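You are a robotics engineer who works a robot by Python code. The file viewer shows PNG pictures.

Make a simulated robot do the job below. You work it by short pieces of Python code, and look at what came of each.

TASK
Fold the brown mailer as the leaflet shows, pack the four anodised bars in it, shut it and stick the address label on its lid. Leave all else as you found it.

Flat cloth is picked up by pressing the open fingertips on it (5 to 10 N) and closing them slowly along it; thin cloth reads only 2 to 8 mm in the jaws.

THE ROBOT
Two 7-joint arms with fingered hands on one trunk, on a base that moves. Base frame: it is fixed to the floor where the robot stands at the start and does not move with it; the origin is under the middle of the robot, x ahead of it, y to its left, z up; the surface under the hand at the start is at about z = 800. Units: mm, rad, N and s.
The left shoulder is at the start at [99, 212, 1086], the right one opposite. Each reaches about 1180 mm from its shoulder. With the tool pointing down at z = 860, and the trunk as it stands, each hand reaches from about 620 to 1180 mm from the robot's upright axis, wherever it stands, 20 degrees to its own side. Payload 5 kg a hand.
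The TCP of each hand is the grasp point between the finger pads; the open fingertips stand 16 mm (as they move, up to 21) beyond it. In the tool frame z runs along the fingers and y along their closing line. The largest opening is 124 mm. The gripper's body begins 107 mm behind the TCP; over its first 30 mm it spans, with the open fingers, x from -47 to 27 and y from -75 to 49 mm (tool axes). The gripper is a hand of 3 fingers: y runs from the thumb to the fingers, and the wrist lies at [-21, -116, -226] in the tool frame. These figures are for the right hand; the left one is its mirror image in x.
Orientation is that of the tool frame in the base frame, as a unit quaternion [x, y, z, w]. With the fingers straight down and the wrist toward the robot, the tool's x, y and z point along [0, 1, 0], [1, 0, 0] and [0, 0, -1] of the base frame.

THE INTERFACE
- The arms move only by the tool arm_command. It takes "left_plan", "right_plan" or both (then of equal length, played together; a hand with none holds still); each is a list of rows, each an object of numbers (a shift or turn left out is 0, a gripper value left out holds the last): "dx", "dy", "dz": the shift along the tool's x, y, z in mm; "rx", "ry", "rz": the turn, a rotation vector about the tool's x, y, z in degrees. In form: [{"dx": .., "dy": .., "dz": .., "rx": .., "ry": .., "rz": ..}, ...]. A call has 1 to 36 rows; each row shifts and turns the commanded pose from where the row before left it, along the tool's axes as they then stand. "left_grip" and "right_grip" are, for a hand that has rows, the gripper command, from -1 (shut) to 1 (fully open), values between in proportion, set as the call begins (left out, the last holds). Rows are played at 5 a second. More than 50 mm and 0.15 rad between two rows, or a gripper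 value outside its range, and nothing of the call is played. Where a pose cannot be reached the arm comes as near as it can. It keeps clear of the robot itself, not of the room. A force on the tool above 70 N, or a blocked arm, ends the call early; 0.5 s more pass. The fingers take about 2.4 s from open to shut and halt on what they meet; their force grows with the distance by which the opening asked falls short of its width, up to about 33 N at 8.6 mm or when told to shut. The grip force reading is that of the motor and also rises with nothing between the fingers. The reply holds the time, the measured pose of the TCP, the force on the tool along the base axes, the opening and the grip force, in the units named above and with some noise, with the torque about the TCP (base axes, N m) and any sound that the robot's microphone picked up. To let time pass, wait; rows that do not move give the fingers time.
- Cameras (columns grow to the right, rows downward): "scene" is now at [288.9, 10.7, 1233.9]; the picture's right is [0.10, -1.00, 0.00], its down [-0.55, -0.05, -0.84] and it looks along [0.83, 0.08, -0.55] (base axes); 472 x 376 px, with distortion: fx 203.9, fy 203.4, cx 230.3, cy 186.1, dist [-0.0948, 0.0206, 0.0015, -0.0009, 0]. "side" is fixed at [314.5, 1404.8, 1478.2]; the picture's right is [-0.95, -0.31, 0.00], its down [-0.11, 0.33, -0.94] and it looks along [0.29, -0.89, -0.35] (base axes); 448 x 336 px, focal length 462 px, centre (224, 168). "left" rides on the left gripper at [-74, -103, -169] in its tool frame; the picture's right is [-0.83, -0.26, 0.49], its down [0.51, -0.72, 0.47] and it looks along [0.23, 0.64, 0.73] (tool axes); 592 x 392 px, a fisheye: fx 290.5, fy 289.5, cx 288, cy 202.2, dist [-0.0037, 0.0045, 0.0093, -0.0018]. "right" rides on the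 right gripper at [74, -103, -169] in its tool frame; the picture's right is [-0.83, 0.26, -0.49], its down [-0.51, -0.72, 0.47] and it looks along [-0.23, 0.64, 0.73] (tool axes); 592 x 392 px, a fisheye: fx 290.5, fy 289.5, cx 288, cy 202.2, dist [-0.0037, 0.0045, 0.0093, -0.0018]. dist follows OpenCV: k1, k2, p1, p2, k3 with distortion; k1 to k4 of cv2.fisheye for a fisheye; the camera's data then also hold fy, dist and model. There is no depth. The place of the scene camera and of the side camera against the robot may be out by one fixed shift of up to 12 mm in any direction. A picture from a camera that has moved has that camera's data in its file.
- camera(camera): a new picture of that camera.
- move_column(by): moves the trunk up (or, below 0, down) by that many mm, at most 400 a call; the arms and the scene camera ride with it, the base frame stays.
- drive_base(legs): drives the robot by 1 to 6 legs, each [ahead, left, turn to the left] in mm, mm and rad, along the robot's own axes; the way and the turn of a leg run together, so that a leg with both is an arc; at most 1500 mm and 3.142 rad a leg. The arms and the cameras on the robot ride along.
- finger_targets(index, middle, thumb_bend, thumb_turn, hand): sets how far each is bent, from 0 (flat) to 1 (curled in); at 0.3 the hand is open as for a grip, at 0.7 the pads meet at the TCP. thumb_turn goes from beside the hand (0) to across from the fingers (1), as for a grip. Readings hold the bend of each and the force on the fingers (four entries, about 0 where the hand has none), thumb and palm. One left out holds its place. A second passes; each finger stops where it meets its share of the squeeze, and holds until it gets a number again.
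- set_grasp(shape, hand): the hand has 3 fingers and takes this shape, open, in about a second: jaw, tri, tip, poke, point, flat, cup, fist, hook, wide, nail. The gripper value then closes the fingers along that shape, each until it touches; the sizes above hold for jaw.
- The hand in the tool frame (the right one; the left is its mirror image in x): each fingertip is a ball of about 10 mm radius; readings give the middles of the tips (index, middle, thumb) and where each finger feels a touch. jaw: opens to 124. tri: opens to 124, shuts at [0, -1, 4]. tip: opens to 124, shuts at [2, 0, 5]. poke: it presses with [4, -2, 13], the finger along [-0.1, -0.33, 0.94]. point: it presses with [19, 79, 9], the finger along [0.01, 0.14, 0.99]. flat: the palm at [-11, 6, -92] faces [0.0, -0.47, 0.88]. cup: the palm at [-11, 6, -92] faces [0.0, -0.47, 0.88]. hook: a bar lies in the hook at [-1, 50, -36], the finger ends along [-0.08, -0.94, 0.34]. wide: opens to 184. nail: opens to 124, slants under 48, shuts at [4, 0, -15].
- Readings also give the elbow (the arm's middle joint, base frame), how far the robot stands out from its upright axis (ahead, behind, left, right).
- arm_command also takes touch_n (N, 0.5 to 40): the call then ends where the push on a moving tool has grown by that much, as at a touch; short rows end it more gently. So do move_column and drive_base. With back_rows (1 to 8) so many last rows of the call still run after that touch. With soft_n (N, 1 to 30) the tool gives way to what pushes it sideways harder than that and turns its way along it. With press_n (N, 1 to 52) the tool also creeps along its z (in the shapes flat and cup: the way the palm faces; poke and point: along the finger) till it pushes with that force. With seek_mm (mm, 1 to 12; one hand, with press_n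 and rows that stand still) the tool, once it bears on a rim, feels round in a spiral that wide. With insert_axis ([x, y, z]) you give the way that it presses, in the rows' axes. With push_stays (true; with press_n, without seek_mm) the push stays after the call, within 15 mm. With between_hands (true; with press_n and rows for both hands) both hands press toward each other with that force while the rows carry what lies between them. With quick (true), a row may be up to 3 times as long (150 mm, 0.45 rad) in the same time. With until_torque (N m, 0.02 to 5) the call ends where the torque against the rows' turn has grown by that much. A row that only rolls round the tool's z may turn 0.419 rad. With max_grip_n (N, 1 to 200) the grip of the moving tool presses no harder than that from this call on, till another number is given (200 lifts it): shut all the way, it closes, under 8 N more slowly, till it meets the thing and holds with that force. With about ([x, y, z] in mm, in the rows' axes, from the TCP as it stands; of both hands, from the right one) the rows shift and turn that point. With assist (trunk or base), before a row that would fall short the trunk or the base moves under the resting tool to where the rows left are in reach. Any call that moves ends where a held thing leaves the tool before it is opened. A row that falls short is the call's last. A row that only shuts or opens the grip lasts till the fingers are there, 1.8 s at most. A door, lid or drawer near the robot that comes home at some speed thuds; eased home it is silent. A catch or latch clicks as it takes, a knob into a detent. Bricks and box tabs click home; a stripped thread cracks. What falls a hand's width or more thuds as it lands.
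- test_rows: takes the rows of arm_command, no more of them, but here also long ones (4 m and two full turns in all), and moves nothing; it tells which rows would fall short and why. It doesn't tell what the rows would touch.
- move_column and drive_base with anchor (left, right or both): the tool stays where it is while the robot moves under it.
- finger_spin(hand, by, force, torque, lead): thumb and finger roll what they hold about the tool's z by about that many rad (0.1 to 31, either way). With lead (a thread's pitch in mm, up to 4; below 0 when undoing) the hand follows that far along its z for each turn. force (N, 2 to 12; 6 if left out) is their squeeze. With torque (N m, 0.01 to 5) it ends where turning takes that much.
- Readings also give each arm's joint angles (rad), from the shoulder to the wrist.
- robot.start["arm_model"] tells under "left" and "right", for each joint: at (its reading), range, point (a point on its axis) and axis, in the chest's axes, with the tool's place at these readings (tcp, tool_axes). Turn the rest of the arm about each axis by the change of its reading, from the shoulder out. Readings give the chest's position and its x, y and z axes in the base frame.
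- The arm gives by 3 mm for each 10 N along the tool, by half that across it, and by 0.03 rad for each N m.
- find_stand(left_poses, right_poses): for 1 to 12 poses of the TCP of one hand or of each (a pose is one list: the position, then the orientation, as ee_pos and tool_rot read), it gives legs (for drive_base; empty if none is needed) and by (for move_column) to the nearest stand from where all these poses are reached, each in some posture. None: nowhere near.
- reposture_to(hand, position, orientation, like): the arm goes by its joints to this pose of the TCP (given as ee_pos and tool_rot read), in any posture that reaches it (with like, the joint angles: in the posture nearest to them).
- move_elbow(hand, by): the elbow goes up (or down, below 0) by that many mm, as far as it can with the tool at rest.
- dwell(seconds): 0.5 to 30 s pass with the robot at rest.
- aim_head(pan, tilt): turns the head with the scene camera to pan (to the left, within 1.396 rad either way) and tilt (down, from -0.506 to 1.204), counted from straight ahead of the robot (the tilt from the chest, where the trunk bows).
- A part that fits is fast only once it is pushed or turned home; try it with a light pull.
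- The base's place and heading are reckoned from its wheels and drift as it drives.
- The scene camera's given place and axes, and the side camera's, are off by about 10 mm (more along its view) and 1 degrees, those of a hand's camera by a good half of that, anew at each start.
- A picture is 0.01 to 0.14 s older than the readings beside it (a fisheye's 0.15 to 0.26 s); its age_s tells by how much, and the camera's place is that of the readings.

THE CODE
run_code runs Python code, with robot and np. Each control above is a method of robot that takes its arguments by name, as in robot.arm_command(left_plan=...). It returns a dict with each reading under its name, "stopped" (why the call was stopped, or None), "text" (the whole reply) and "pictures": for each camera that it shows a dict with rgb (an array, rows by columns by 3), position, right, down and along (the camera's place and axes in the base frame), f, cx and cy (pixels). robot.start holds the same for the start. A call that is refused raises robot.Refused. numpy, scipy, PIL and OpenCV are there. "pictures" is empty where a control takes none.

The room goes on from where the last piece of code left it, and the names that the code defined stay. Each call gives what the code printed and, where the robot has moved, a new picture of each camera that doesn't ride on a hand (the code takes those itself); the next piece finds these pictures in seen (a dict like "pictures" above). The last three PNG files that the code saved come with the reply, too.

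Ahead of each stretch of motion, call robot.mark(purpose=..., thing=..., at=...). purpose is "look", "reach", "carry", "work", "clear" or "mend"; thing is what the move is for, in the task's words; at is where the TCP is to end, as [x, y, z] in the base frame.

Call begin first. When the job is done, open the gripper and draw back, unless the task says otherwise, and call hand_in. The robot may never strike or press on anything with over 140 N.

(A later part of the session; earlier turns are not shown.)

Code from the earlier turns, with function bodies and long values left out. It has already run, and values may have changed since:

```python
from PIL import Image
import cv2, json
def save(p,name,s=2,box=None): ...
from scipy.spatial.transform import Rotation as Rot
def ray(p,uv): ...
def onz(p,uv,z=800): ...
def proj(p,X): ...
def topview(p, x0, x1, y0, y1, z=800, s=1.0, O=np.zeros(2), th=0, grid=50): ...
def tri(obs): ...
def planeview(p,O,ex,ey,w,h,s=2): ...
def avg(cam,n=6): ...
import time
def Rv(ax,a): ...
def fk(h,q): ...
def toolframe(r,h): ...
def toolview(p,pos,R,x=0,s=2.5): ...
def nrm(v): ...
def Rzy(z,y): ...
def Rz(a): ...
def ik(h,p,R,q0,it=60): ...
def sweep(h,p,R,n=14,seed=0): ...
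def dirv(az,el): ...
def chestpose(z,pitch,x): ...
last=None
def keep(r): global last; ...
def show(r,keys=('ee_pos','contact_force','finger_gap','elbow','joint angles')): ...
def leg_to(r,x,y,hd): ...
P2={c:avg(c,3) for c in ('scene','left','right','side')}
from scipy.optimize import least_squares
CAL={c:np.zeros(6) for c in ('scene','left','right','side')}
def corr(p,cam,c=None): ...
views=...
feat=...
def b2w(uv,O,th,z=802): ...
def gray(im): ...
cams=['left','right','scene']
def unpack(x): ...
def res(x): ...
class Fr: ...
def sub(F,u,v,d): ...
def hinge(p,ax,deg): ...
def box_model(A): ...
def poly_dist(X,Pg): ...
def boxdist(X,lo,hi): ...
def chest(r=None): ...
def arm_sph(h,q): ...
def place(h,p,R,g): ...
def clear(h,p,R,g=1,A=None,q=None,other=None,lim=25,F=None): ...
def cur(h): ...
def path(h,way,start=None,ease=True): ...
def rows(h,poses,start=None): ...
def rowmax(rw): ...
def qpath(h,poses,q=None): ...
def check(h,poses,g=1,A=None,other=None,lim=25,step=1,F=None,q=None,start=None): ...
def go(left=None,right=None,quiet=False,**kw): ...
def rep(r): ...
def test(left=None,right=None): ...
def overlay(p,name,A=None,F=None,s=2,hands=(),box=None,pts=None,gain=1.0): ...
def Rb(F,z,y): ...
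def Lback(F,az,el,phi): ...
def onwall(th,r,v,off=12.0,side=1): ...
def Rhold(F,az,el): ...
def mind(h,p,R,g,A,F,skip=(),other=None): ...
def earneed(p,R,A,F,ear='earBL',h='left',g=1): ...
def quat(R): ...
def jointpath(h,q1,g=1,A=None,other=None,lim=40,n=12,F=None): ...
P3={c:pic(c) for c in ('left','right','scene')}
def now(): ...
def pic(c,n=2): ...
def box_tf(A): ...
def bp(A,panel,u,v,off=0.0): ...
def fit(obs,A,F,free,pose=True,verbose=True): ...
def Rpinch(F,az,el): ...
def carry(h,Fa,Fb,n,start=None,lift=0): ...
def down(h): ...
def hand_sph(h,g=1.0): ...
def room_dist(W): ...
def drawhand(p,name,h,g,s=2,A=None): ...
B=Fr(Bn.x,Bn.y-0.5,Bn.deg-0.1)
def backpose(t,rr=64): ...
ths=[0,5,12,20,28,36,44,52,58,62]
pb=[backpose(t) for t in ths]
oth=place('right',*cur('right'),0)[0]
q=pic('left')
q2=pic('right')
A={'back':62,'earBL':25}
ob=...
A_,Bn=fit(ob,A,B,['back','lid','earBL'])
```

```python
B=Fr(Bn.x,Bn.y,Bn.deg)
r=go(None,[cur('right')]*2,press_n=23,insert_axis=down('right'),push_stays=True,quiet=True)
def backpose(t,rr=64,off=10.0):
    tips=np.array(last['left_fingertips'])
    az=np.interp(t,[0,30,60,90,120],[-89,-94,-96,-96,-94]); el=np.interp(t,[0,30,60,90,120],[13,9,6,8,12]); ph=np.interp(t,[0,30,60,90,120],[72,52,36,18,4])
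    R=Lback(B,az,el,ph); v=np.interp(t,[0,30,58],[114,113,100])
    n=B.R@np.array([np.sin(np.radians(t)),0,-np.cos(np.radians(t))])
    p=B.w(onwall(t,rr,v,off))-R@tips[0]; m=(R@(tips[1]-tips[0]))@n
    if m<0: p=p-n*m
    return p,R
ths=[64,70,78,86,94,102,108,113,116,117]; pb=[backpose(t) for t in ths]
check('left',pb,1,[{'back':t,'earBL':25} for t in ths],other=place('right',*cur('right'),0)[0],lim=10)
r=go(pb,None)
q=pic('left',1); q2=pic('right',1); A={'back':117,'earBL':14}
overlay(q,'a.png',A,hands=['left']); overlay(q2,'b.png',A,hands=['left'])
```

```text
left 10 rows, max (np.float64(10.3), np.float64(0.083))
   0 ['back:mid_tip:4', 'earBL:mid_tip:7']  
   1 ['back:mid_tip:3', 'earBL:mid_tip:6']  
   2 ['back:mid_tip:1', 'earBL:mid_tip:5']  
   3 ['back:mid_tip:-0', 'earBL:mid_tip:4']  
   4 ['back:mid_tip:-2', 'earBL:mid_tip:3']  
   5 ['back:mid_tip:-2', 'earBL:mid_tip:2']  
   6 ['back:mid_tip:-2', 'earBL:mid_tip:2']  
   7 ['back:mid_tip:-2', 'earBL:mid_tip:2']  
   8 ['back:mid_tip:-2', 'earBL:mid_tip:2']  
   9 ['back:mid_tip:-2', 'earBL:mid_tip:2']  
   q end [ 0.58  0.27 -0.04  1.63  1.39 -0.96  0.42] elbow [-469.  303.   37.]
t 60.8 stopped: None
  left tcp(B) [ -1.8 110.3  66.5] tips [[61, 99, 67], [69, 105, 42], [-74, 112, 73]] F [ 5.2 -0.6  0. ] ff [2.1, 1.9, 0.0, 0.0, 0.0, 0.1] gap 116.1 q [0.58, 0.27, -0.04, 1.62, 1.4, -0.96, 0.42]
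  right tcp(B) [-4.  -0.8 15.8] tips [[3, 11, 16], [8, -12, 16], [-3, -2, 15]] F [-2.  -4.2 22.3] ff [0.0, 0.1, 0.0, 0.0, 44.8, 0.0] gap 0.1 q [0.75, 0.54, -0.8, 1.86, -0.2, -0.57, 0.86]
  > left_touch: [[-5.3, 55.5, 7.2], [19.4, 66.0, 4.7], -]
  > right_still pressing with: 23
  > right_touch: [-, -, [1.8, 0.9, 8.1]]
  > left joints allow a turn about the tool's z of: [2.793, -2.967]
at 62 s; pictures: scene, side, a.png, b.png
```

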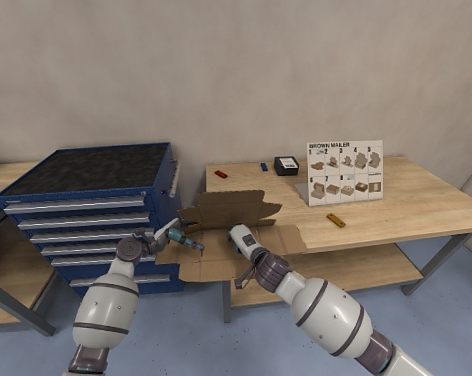

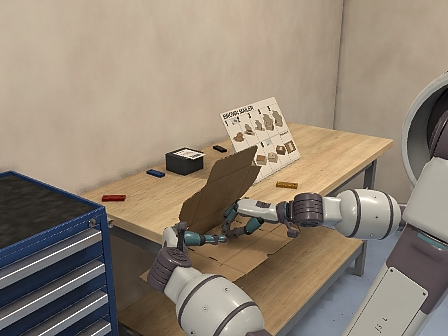

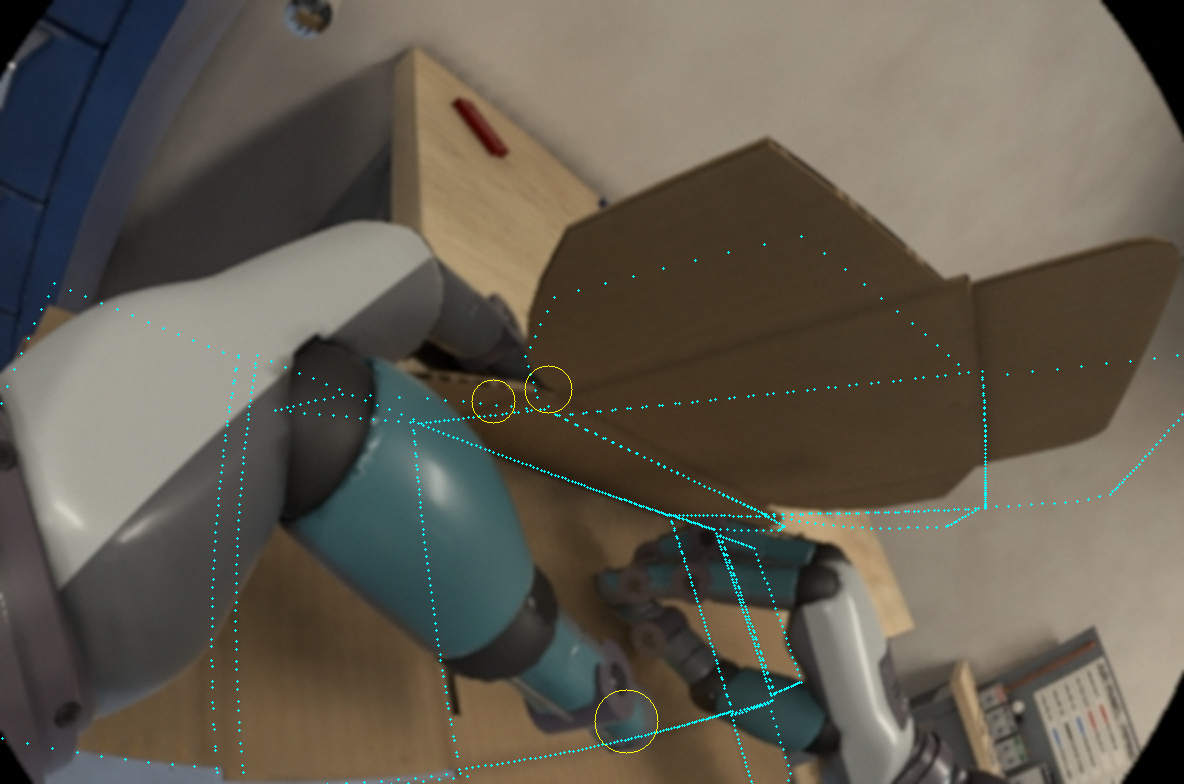

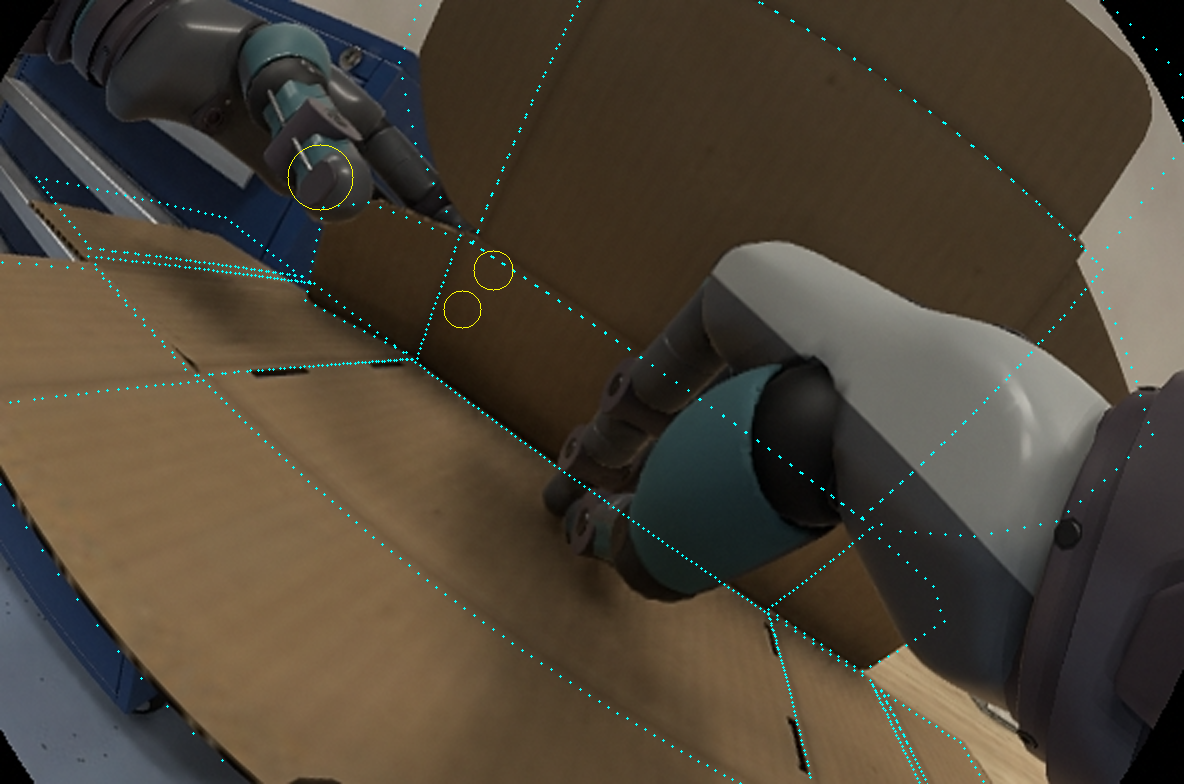

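```python
q=pic('left',1); q2=pic('right',1)
ob=[(q2,'floor',-79,118.5,np.array([199,372])/2),(q2,'floor',-42,112,np.array([280,372])/2),(q2,'floor',42,-112,np.array([772,638])/2),(q2,'floor',-42,-112,np.array([797,745])/2),
 (q2,'earBL',141,189,np.array([328,222])/2),(q2,'lid',159,108,np.array([482,241])/2),(q2,'lid',307,-108,np.array([1080,245])/2),(q2,'dustL',220,180,np.array([420,50])/2),
 (q,'dustL',275,180,np.array([769,138])/2),(q,'dustL',220,180,np.array([567,229])/2),(q,'lid',307,108,np.array([969,277])/2),(q,'lid',307,-108,np.array([978,463])/2),(q,'lid',159,108,np.array([553,392])/2),(q,'earBR',141,-189,np.array([786,513])/2),(q,'floor',-27,112,np.array([452,668])/2)][:-1]
A_,Bn=fit(ob,A,B,['back','lid','earBL'])
overlay(q,'a.png',A_,F=Bn); overlay(q2,'b.png',A_,F=Bn)
```

```text
Fr(688.2,217.7,-21.18) in T [ 61.6 -95.3] -1.4 {'back': np.float64(109.8), 'lid': np.float64(-0.1), 'earBL': np.float64(24.4)} res [1.5 2.6 2.3 3.  7.7 1.7 5.  8.  5.  5.5 7.7 0.6 2.6 6.3]
at 64 s; pictures: a.png, b.png
```

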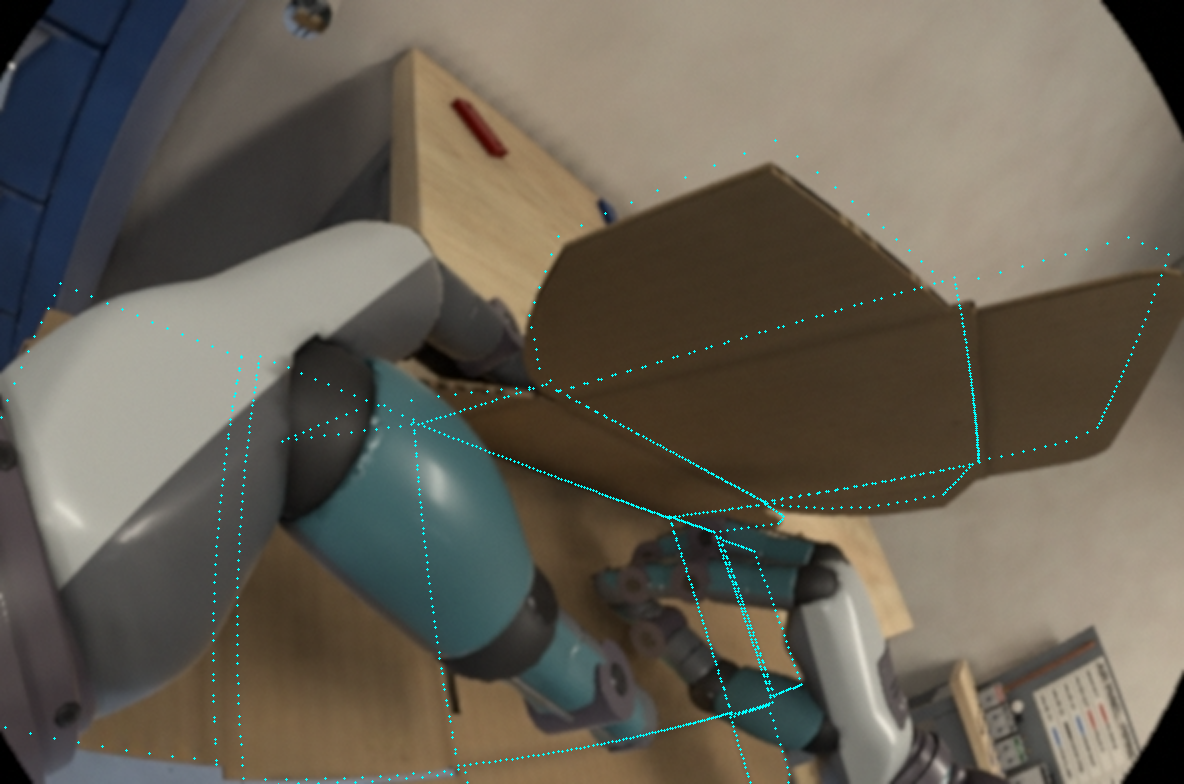

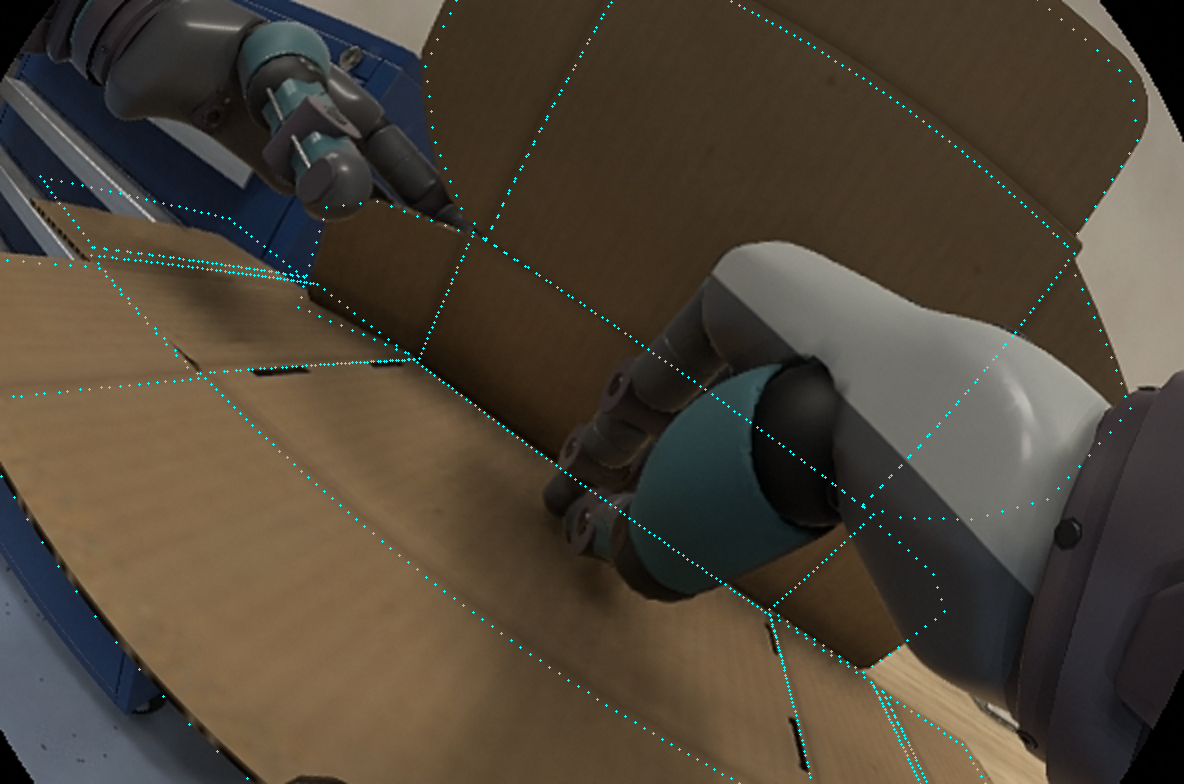

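```python
B=Fr(Bn.x,Bn.y,Bn.deg)
ths=[120,123,125,125,122,115,106,97,90,86,85]; pb=[backpose(t) for t in ths]
r=go(pb,None)
q=pic('left',1); q2=pic('right',1); A={'back':90,'earBL':20}
overlay(q,'a.png',A,hands=['left']); overlay(q2,'b.png',A,hands=['left'])
```

```text
t 67.0 stopped: None
  left tcp(B) [ 31.4 108.7  78.1] tips [[100, 100, 59], [92, 103, 38], [-36, 110, 104]] F [-0.1  0.3  0.1] ff [0.1, 0.0, 0.1, 0.0, 0.0, 0.0] gap 118.4 q [0.69, 0.3, -0.08, 1.55, 1.33, -1.06, 0.74]
  right tcp(B) [-3.9 -0.2 15.4] tips [[3, 11, 15], [8, -12, 16], [-3, -1, 16]] F [-1.3 -3.9 21.3] ff [0.0, 0.0, 0.0, 0.1, 45.7, 0.1] gap 0.1 q [0.75, 0.54, -0.8, 1.86, -0.21, -0.57, 0.86]
  > right_still pressing with: 23
  > right_touch: [-, -, [1.2, 1.1, 8.4]]
  > left joints allow a turn about the tool's z of: [2.094, -2.618]
at 67 s; pictures: scene, side, a.png, b.png
```

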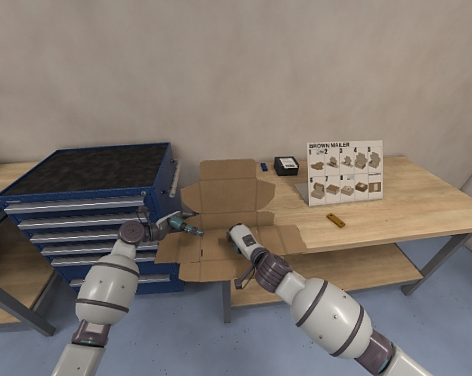

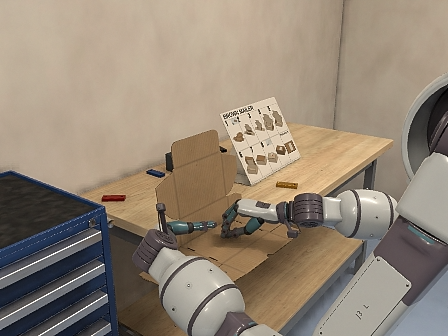

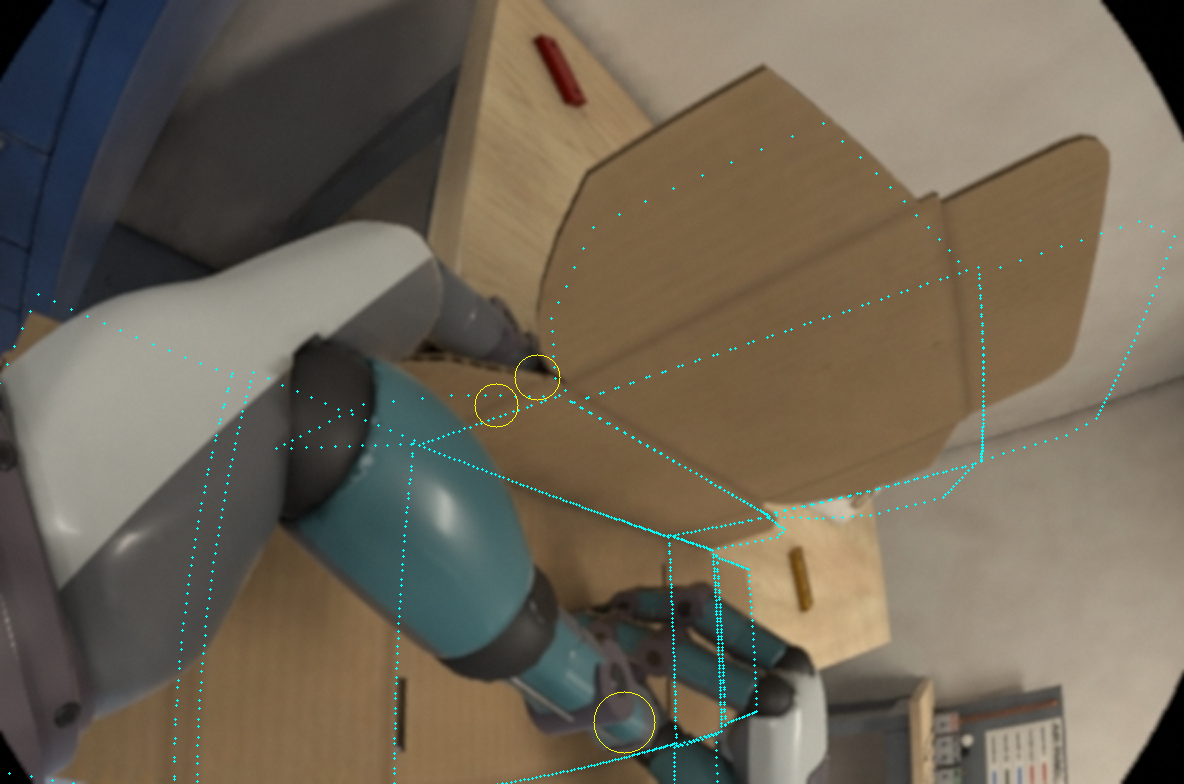

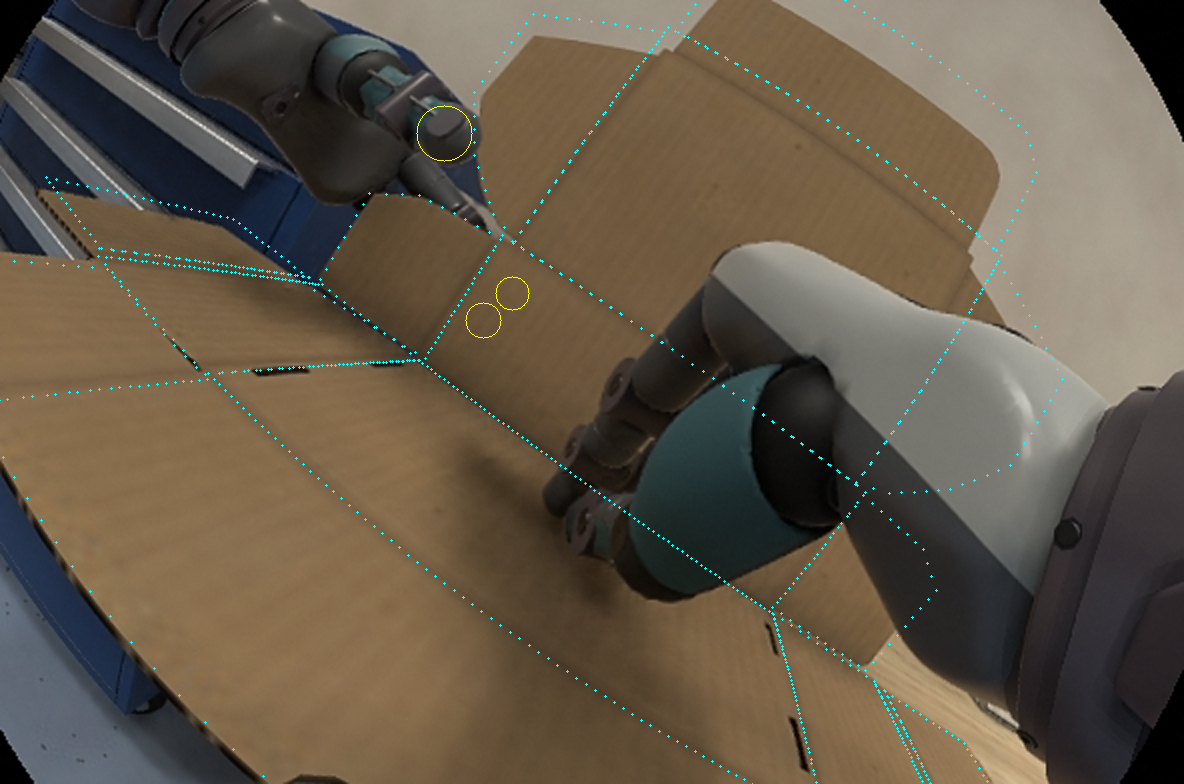

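```python
time.sleep(2)
q=pic('left',1); q2=pic('right',1); A={'back':80,'earBL':20}
overlay(q,'a.png',A,hands=['left']); overlay(q2,'b.png',A,hands=['left'])
```

```text
at 67 s; pictures: a.png, b.png
```

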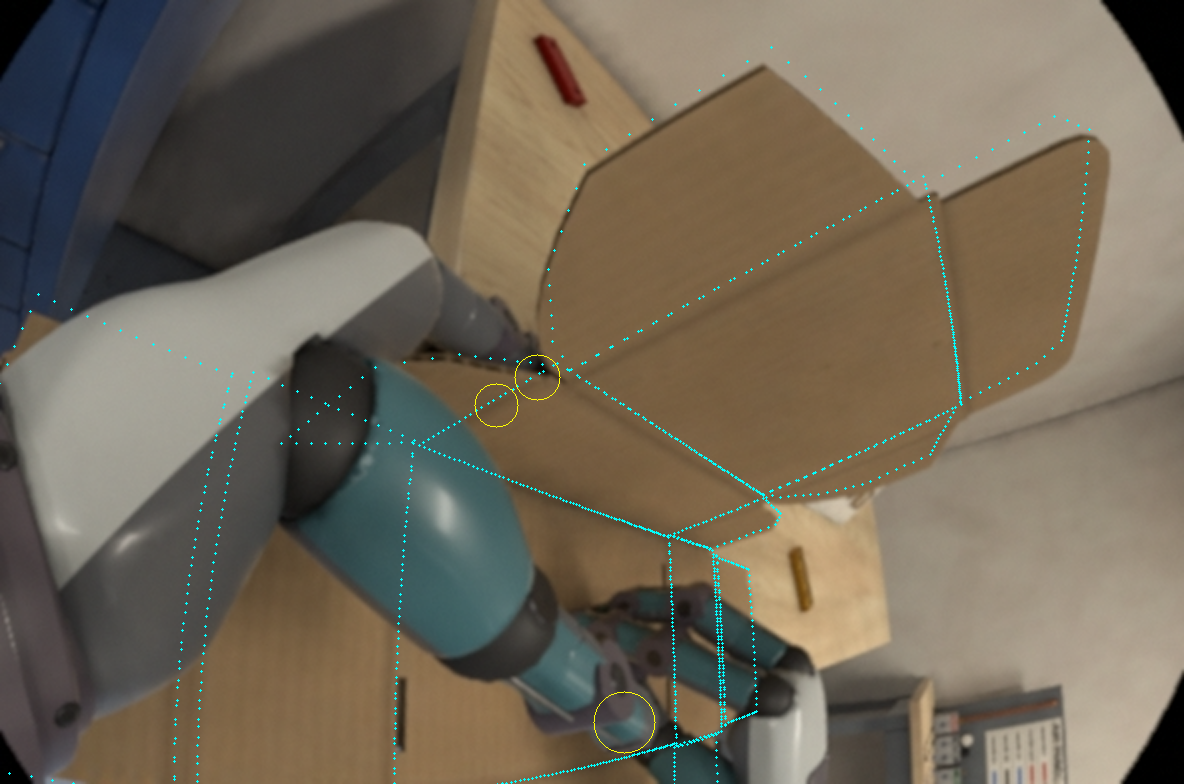

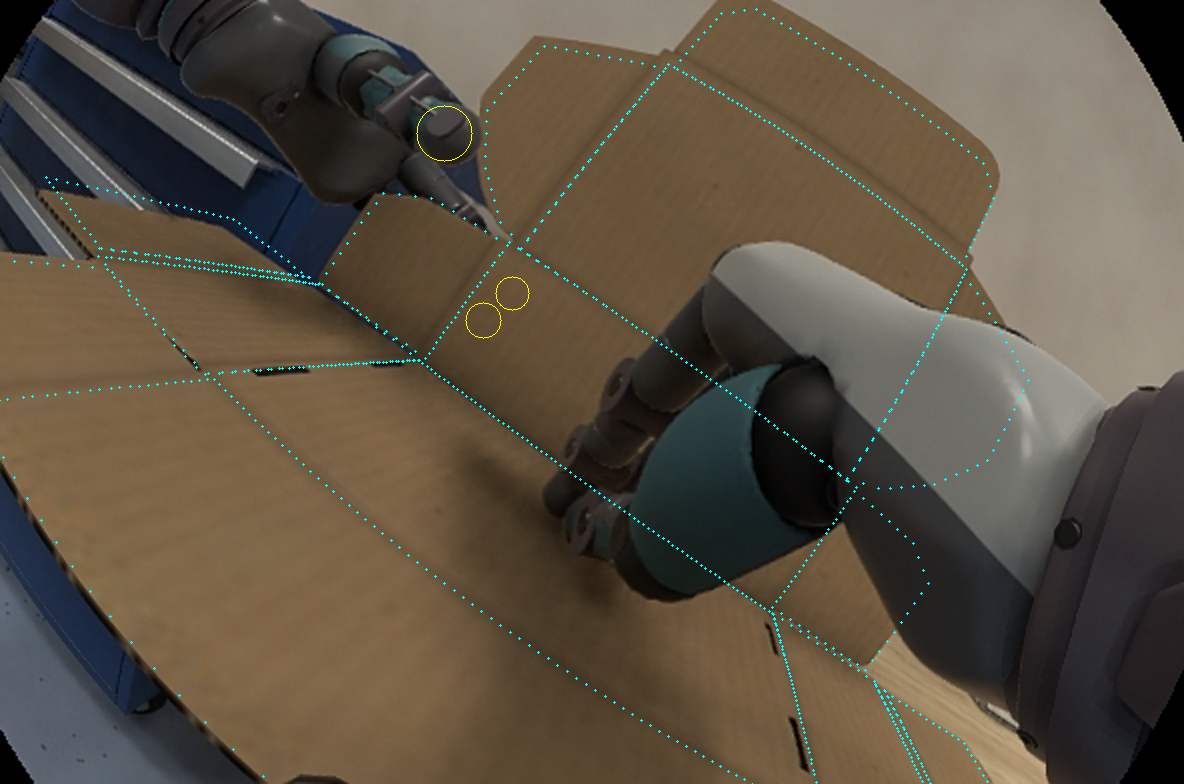

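```python
def uncorr(p,cam):
    c=CAL[cam]; R2=np.array([p['right'],p['down'],p['along']],float).T; R=R2@Rot.from_rotvec(c[3:]).as_matrix().T
    q=dict(p); q['position']=p['position']-R@c[:3]; q['right'],q['down'],q['along']=R.T; return q
th=np.radians(-27.4); O=np.array([761,62.])
views2=views+[('right',uncorr(P3['right'],'right'),1),('left',uncorr(P3['left'],'left'),1)]
feat2=feat+[(-48,108),(37,108),(-48,-116),(37,-116),(-116,192),(-205,185)]
tops=[topview(corr(p,c),-270,450,-350,350,z=798,s=1,O=O,th=th,grid=0) for c,p,_ in views2]
G_=[gray(t) for t in tops]; obs=[]
for i,(c,p,k) in enumerate(views2):
    line=[]
    for j,(u,v) in enumerate(feat2):
        r0=int(round(450-u)); c0=int(round(350-v)); w=22; m=9
        if tops[i][r0-w-8:r0+w+8,c0-w-8:c0+w+8].max(axis=2).min()<8: continue
        T_=G_[0][r0-w:r0+w+1,c0-w:c0+w+1]; I_=G_[i][r0-w-m:r0+w+m+1,c0-w-m:c0+w+m+1]
        M=cv2.matchTemplate(I_,T_,cv2.TM_CCOEFF_NORMED); _,mx,_,(x,y)=cv2.minMaxLoc(M)
        if mx<0.7 or min(x,y)<1 or max(x,y)>2*m-1: continue
        dx=0.5*(M[y,x-1]-M[y,x+1])/(M[y,x-1]-2*M[y,x]+M[y,x+1]); dy=0.5*(M[y-1,x]-M[y+1,x])/(M[y-1,x]-2*M[y,x]+M[y+1,x])
        uu=450-(r0+y-m+dy); vv=350-(c0+x-m+dx)
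        obs.append((i,j,proj(corr(p,c),b2w([uu,vv],O,th,798))[0])); line.append((round(uu-u),round(vv-v)))
    if i>=10: print(i,c,len(line),line)
nv=len(views2)
def toolcam(h,c):
    s=1 if h=='right' else -1
    p=dict(P2[h]); pp,R=None,None
    p['position']=np.array([74*s,-103,-169.]); p['right']=nrm([-0.8306,0.2611*s,-0.4917*s]); p['down']=nrm([-0.5066*s,-0.7208,0.473]); p['along']=nrm([-0.2309*s,0.642,0.731]); return corr(p,h,c)
tipobs={'right':[((8.4,70.7,4.3),(758,475)),((-16.1,71.7,5.5),(812,510)),((-0.3,-72.2,1.5),(653,885))],'left':[((-8.6,70.7,3.8),(674,467)),((15.4,71,5.1),(616,503)),((0,-72.8,3),(781,900))]}
def unpack(x): return {c:x[6*i:6*i+6] for i,c in enumerate(cams)},x[18],x[19:22],x[22:28].reshape(2,3),x[28:28+6*nv].reshape(nv,6),x[28+6*nv:].reshape(-1,2)
def res(x):
    C,z,dr,to,nz,F=unpack(x); W=b2w(F,O,th,z); out=[]
    W0=W.copy(); W0[:,:2]=(W[:,:2]-O)@Rz(dr[2])[:2,:2].T+O+dr[:2]
    for i,(c,p,k) in enumerate(views2):
        oo=[o for o in obs if o[0]==i]
        if oo: out.append((proj(corr(p,c,C[c]+nz[i]),(W if k else W0)[[o[1] for o in oo]])-np.array([o[2] for o in oo])).ravel()/0.5)
    for h in tipobs:
        s=np.array([1 if h=='right' else -1,1,1])
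        for k,(X,px) in enumerate(tipobs[h]): out.append((proj(toolcam(h,C[h]),np.array(X)+to[k//2]*s)[0]-((np.array(px)+0.5)/2.5-0.5))/1.2)
    for c in cams:
        s=2 if c=='scene' else 1
        out.append(C[c][:3]/(3.5*s)); out.append(C[c][3:]/(0.007*s))
    out+= [(to[0]/2.5),(to[1]/5),(nz/[.7,.7,.7,.0015,.0015,.0015]).ravel(),[(z-802.5)/1.5],dr/[15,15,0.02],((F-np.array(feat2))/100).ravel()]
    return np.concatenate(out)
x0=np.r_[np.concatenate([CAL[c] for c in cams]),800,0,0,0,np.zeros(6+6*nv),np.array(feat2).ravel()]
so=least_squares(res,x0,loss='soft_l1',f_scale=1.5,x_scale=np.r_[np.tile([1,1,1,.002,.002,.002],3),1,1,1,.002,np.ones(6),np.tile([1,1,1,.002,.002,.002],nv),np.ones(2*len(feat2))],max_nfev=30)
C,z,dr,to,nz,F=unpack(so.x); print({c:np.round(np.r_[C[c][:3],np.degrees(C[c][3:])],2) for c in cams},z,dr,to)
CAL_old={k:v.copy() for k,v in CAL.items()}
raw={'l':uncorr(q,'left'),'r':uncorr(q2,'right')}
CAL.update(C)
Image.fromarray(topview(corr(views2[10][1],'right'),-230,420,-320,320,z=z,s=2,O=O,th=th,grid=50)).save('a.png')
Image.fromarray(topview(corr(P2['right'],'right'),-230,420,-320,320,z=z,s=2,O=O,th=th,grid=50)).save('b.png')
```

```text
10 right 13 [(3, -1), (-1, -2), (2, 1), (2, 0), (1, 0), (2, 0), (1, 0), (4, -6), (1, 0), (1, 0), (2, 0), (0, -2), (2, -1)]
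11 left 14 [(2, 1), (1, 2), (1, 2), (4, 0), (4, 5), (6, 0), (1, 4), (3, 5), (6, -2), (6, 4), (7, -3), (1, 4), (0, -2), (-1, -3)]
{'left': array([ 0.64,  1.82,  3.43,  0.14,  0.36, -0.34]), 'right': array([ 0.85, -1.25, -7.99, -0.18,  0.03, -0.63]), 'scene': array([ 3.92,  1.11, -2.33, -0.07, -0.18,  0.03])} 802.7198859058216 [-0.7788766  -1.32751658 -0.00150614] [[ 1.05275696  0.9279383  -1.16273496]
 [ 0.84691928 -1.26689932  0.97926305]]
at 67 s; pictures: a.png, b.png
```

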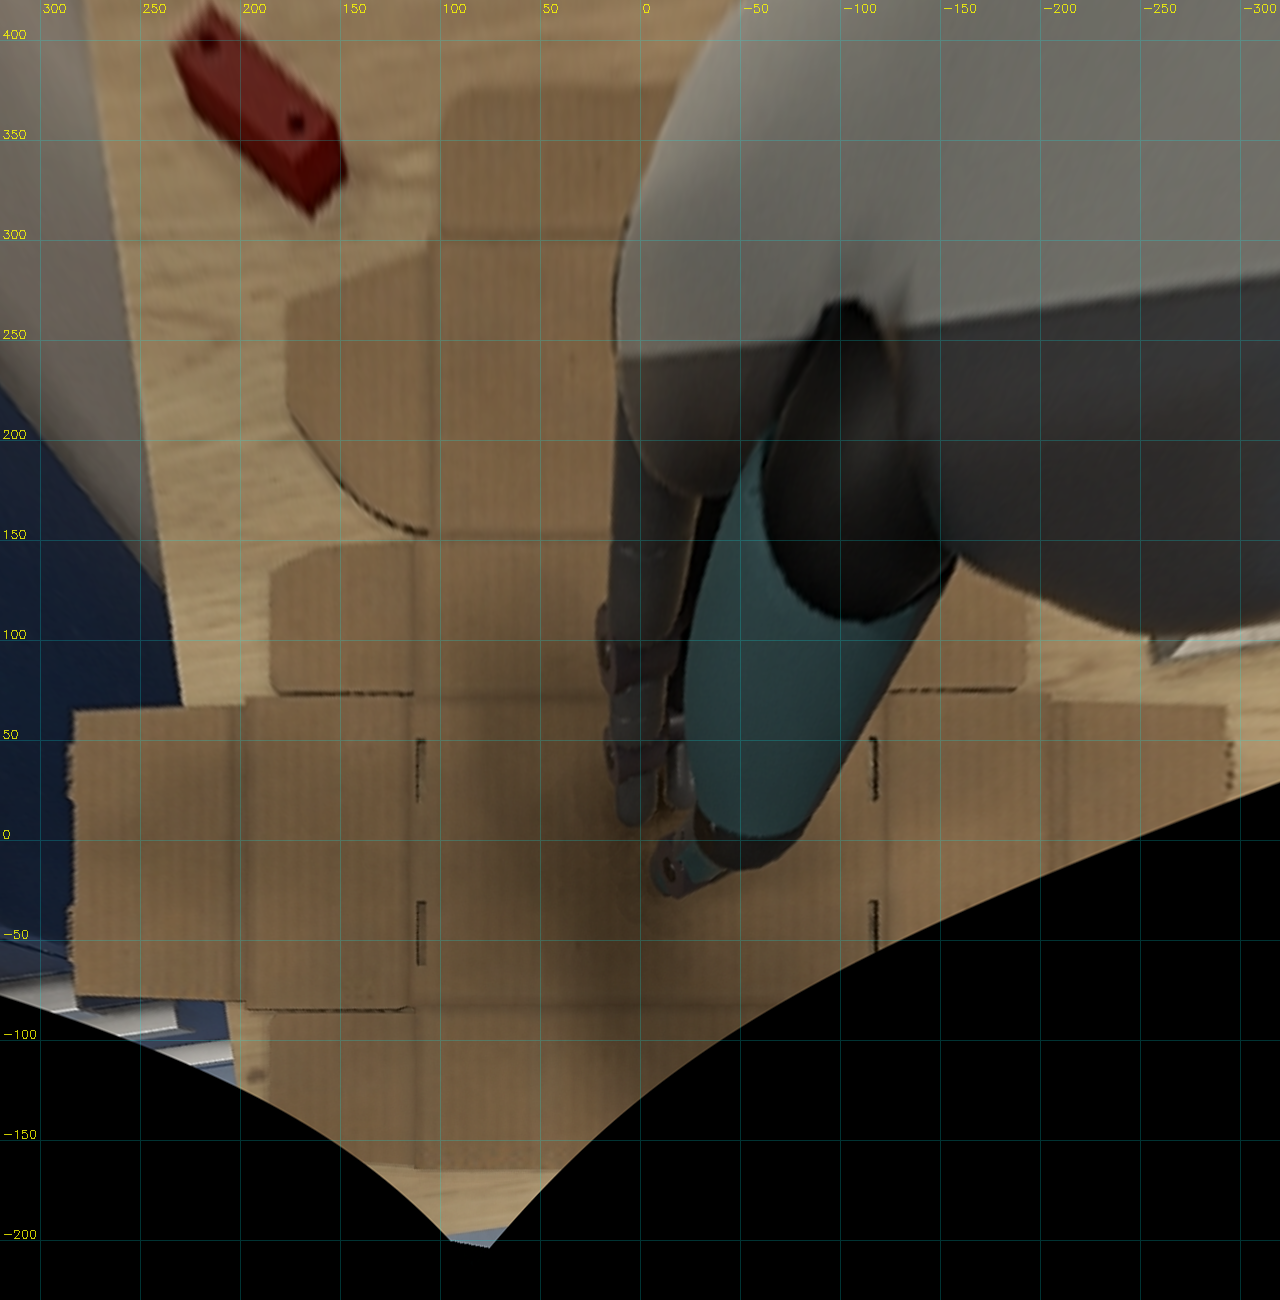

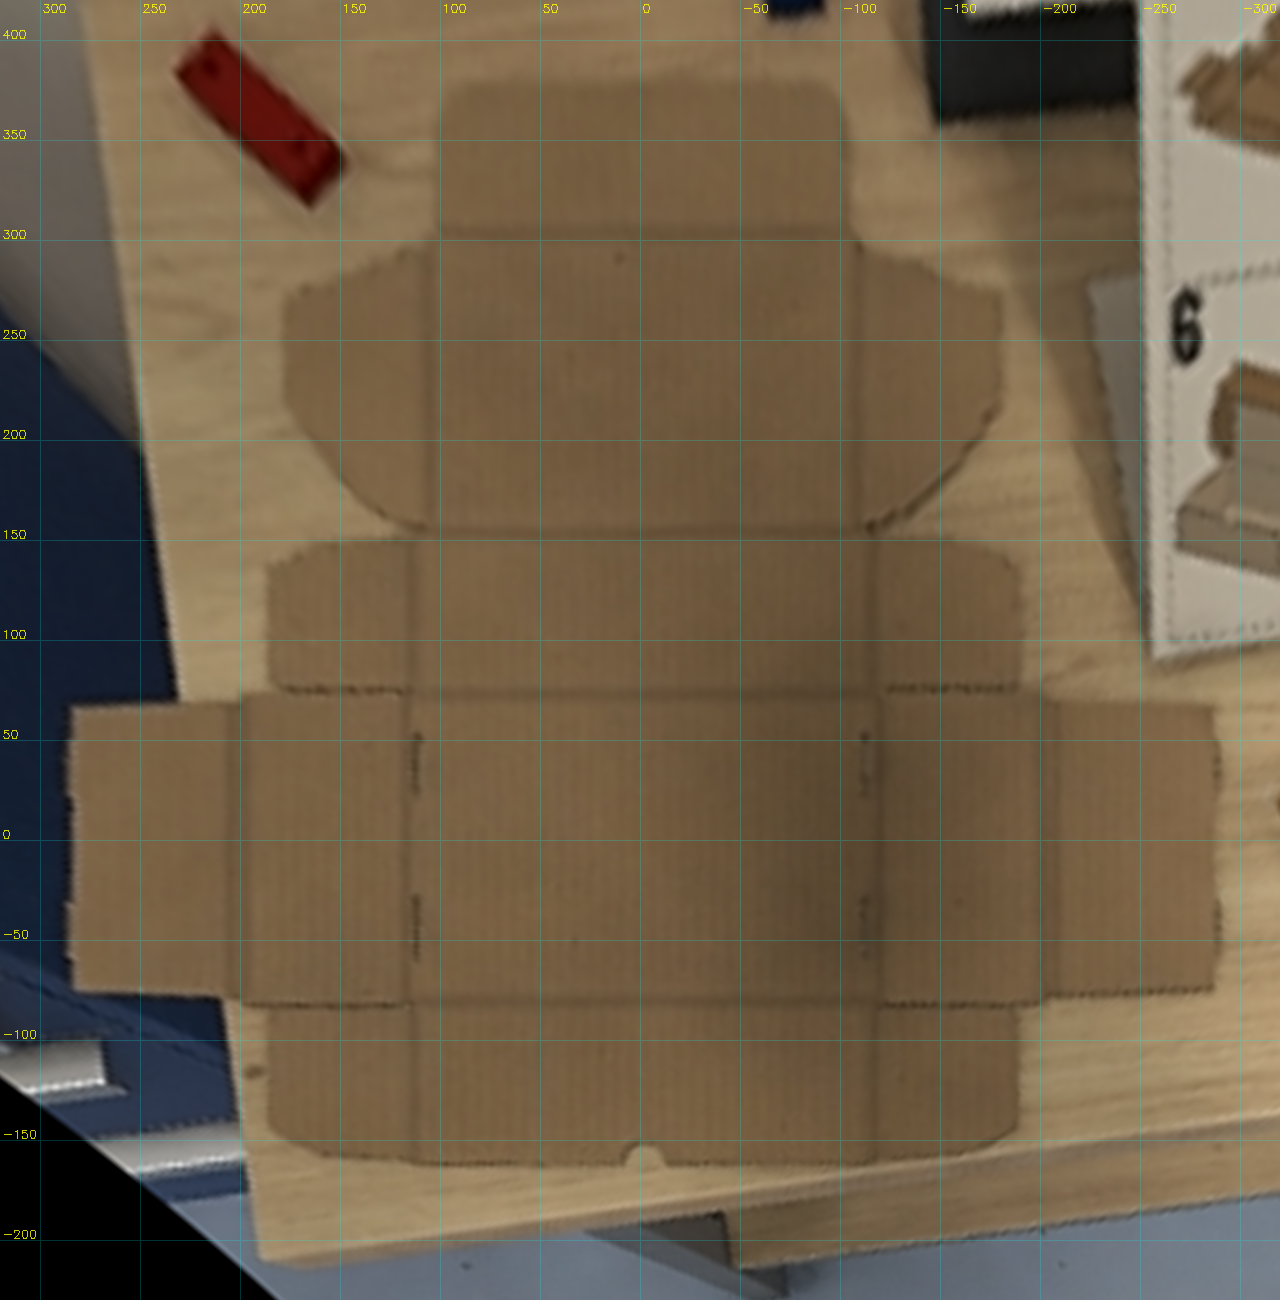

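```python
ZT=801.0
q=corr(raw['l'],'left'); q2=corr(raw['r'],'right')
ob=[(q2,'floor',-79,118.5,np.array([200,371])/2),(q2,'floor',-42,113,np.array([282,371])/2),(q2,'floor',42,-113,np.array([772,638])/2),(q2,'floor',-42,-113,np.array([799,745])/2),
 (q2,'earBL',141,189,np.array([373,195])/2),(q2,'earBL',80.5,189,np.array([322,279])/2),(q2,'lid',159,108,np.array([514,242])/2),(q2,'lid',307,-108,np.array([971,254])/2),(q2,'lid',307,108,np.array([665,50])/2),(q2,'dustL',275,180,np.array([535,37])/2),(q2,'earBR',80.5,-189,np.array([864,665])/2),(q2,'inL',-71.5,287,np.array([36,191])/2),
 (q,'dustL',275,180,np.array([764,66])/2),(q,'dustL',220,180,np.array([587,173])/2),(q,'lid',307,108,np.array([936,194])/2),(q,'lid',307,-108,np.array([968,413])/2),(q,'floor',-42,113,np.array([402,713])/2),(q,'inL',71.5,287,np.array([31,312])/2)]
A,B=fit(ob,{'back':82,'earBL':20},B,['back','lid','earBL','outL'])
I=np.array(last['left_fingertips'][0]); p,R=cur('left')
def Lfront(az,el,roll):  # roll 0: palm up
    z=dirv(az,-el); return B.R@Rv(z,np.radians(roll))@Rzy(z,[0,0,-1])
Rf=Lfront(-32,10,25)
pl=path('left',[(5,B.w([104,212,72]),Lback(B,-88,14,28),I),(8,B.w([-60,222,70]),Lback(B,-66,14,50),I),(6,B.w([-186,130,22]),Lfront(-42,12,28),I),(3,B.w([-178,82,-22]),Rf,I),(4,B.w([-142,62,-19]),Rf,I)])
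THB=np.array(last['right_fingertips'][2]); p,R=cur('right')
Rs=Rhold(B,72,68)
pr=path('right',[(2,p+R@THB+[0,0,14],R,THB),(14,B.w([10,-25,30]),Rs,THB),(4,B.w([10,-25,19]),Rs,THB)])
pr=pr+[pr[-1]]*(len(pl)-len(pr))
qr=check('right',pr,0,A,lim=10,step=2); ql=check('left',pl,1,A,lim=14,other=[place('right',*x,0)[0] for x in pr])
def frontpose(t,rr=64,off=10.5):
    tips=np.array(last['left_fingertips']); R=Lfront(np.interp(t,[0,125],[-32,-25]),np.interp(t,[0,60,125],[10,12,30]),np.interp(t,[0,60],[25,15]))
    n=B.R@np.array([-np.sin(np.radians(t)),0,-np.cos(np.radians(t))])
    p=B.w(onwall(t,rr,62,off,side=-1))-R@tips[0]; m=(R@(tips[1]-tips[0]))@n
    if m<0: p=p-n*m
    return p,R
ths=np.linspace(0,126,15); pf=[frontpose(t) for t in ths]
check('left',pf,1,[{**A,'front':t} for t in ths],q=ql,start=pl[-1],other=place('right',*pr[-1],0)[0],lim=10)
for t in (115,125,130): print(t,clear('right',*pr[-1],0,{**A,'front':t}))
test(pl,pr)
```

```text
Fr(688.0,222.8,-20.48) in T [ 59.6 -90.6] -0.7 {'back': np.float64(82.9), 'lid': np.float64(-0.3), 'earBL': np.float64(10.7), 'outL': np.float64(-3.2)} res [1.  1.6 0.7 0.3 3.5 2.6 1.3 4.5 1.2 0.6 1.3 1.2 2.1 5.6 0.8 1.4 1.9 2.4]
right 26 rows, max (np.float64(7.1), np.float64(0.103))
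   0 ['bench:thb_tip:-1', 'floor:thb_tip:-4']  
   2 ['bench:thb_tip:6', 'floor:thb_tip:3']  
   4 ['bench:thb_tip:7', 'floor:thb_tip:4']  
   6 ['bench:thb_tip:7', 'floor:thb_tip:4']  
   8 ['bench:thb_tip:8', 'floor:thb_tip:5']  
   10 ['bench:thb_tip:8', 'floor:thb_tip:5']  
   12 ['bench:thb_tip:8', 'floor:thb_tip:5']  
   14 ['bench:thb_tip:8', 'floor:thb_tip:5']  j3 near limit
   16 ['bench:thb_tip:7', 'floor:thb_tip:4']  j3 near limit
   18 ['bench:thb_tip:-1', 'floor:thb_tip:-4']  j3 near limit
   20 ['bench:thb_tip:-3', 'floor:thb_tip:-6']  j3 near limit
   22 ['bench:thb_tip:-3', 'floor:thb_tip:-6']  j3 near limit
   24 ['bench:thb_tip:-3', 'floor:thb_tip:-6']  j3 near limit
   25 ['bench:thb_tip:-3', 'floor:thb_tip:-6']  j3 near limit
   q end [ 2.09  0.48 -2.5   1.46  0.72  0.51  0.79] elbow [-227. -475.  506.]
left 26 rows, max (np.float64(30.5), np.float64(0.091))
   0 ['back:mid_tip:2', 'earBL:mid:3']  
   1 ['back:mid_tip:11', 'earBL:mid_tip:6']  
   2 ['earBL:mid_tip:12']  
   15 []  j4 near limit
   16 []  j4 near limit
   17 []  j4 near limit
   18 []  j4 near limit
   22 ['front:idx_tip:13']  
   23 ['front:idx_tip:10']  
   24 ['front:idx_tip:9']  j2 near limit
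   25 ['front:idx_tip:9']  j2 near limit
   q end [ 0.08 -0.31 -0.25  2.24 -0.29 -1.13  2.41] elbow [-725.   45.   42.]
left 15 rows, max (np.float64(13.1), np.float64(0.044))
   0 ['front:idx_tip:-1']  j2 near limit
   1 ['front:idx_tip:-1']  j2 near limit
   2 ['front:idx_tip:-2']  j2 near limit
   3 ['front:idx_tip:-2']  j2 near limit
   4 ['front:idx_tip:-2']  j2 near limit
   5 ['front:idx_tip:-2']  j2 near limit
   6 ['front:idx_tip:-2']  j2 near limit
   7 ['front:idx_tip:-2']  j2 near limit
   8 ['front:idx_tip:-2']  j2 near limit
   9 ['front:idx_tip:-2']  j2 near limit
   10 ['front:idx_tip:-2']  j2 near limit
   11 ['front:idx_tip:-2']  j2 near limit
   12 ['front:idx_tip:-2']  j2 near limit
   13 ['front:idx_tip:-2']  j2 near limit
   14 ['front:idx_tip:-2']  j2 near limit
   q end [ 0.64 -0.4  -0.15  2.01 -0.44 -1.82  2.57] elbow [-480.  -16.   65.]
115 ['bench:thb_tip:-3', 'floor:thb_tip:-6', 'front:thb:10', 'earFR:thb:22']
125 ['bench:thb_tip:-3', 'floor:thb_tip:-6', 'front:thb:0', 'earFR:thb:19']
130 ['bench:thb_tip:-3', 'floor:thb_tip:-6', 'front:thb:-4', 'earFR:thb:19']
test: every row is in reach
left fingertips at the last pose, as now bent (base frame): [[578.0, 332.0, 782.0], [561.0, 320.0, 772.0], [536.0, 275.0, 907.0]]
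right fingertips at the last pose, as now bent (base frame): [[687.0, 209.0, 805.0], [703.0, 191.0, 806.0], [689.0, 196.0, 808.0]]
at 67 s; pictures: scene, side
```

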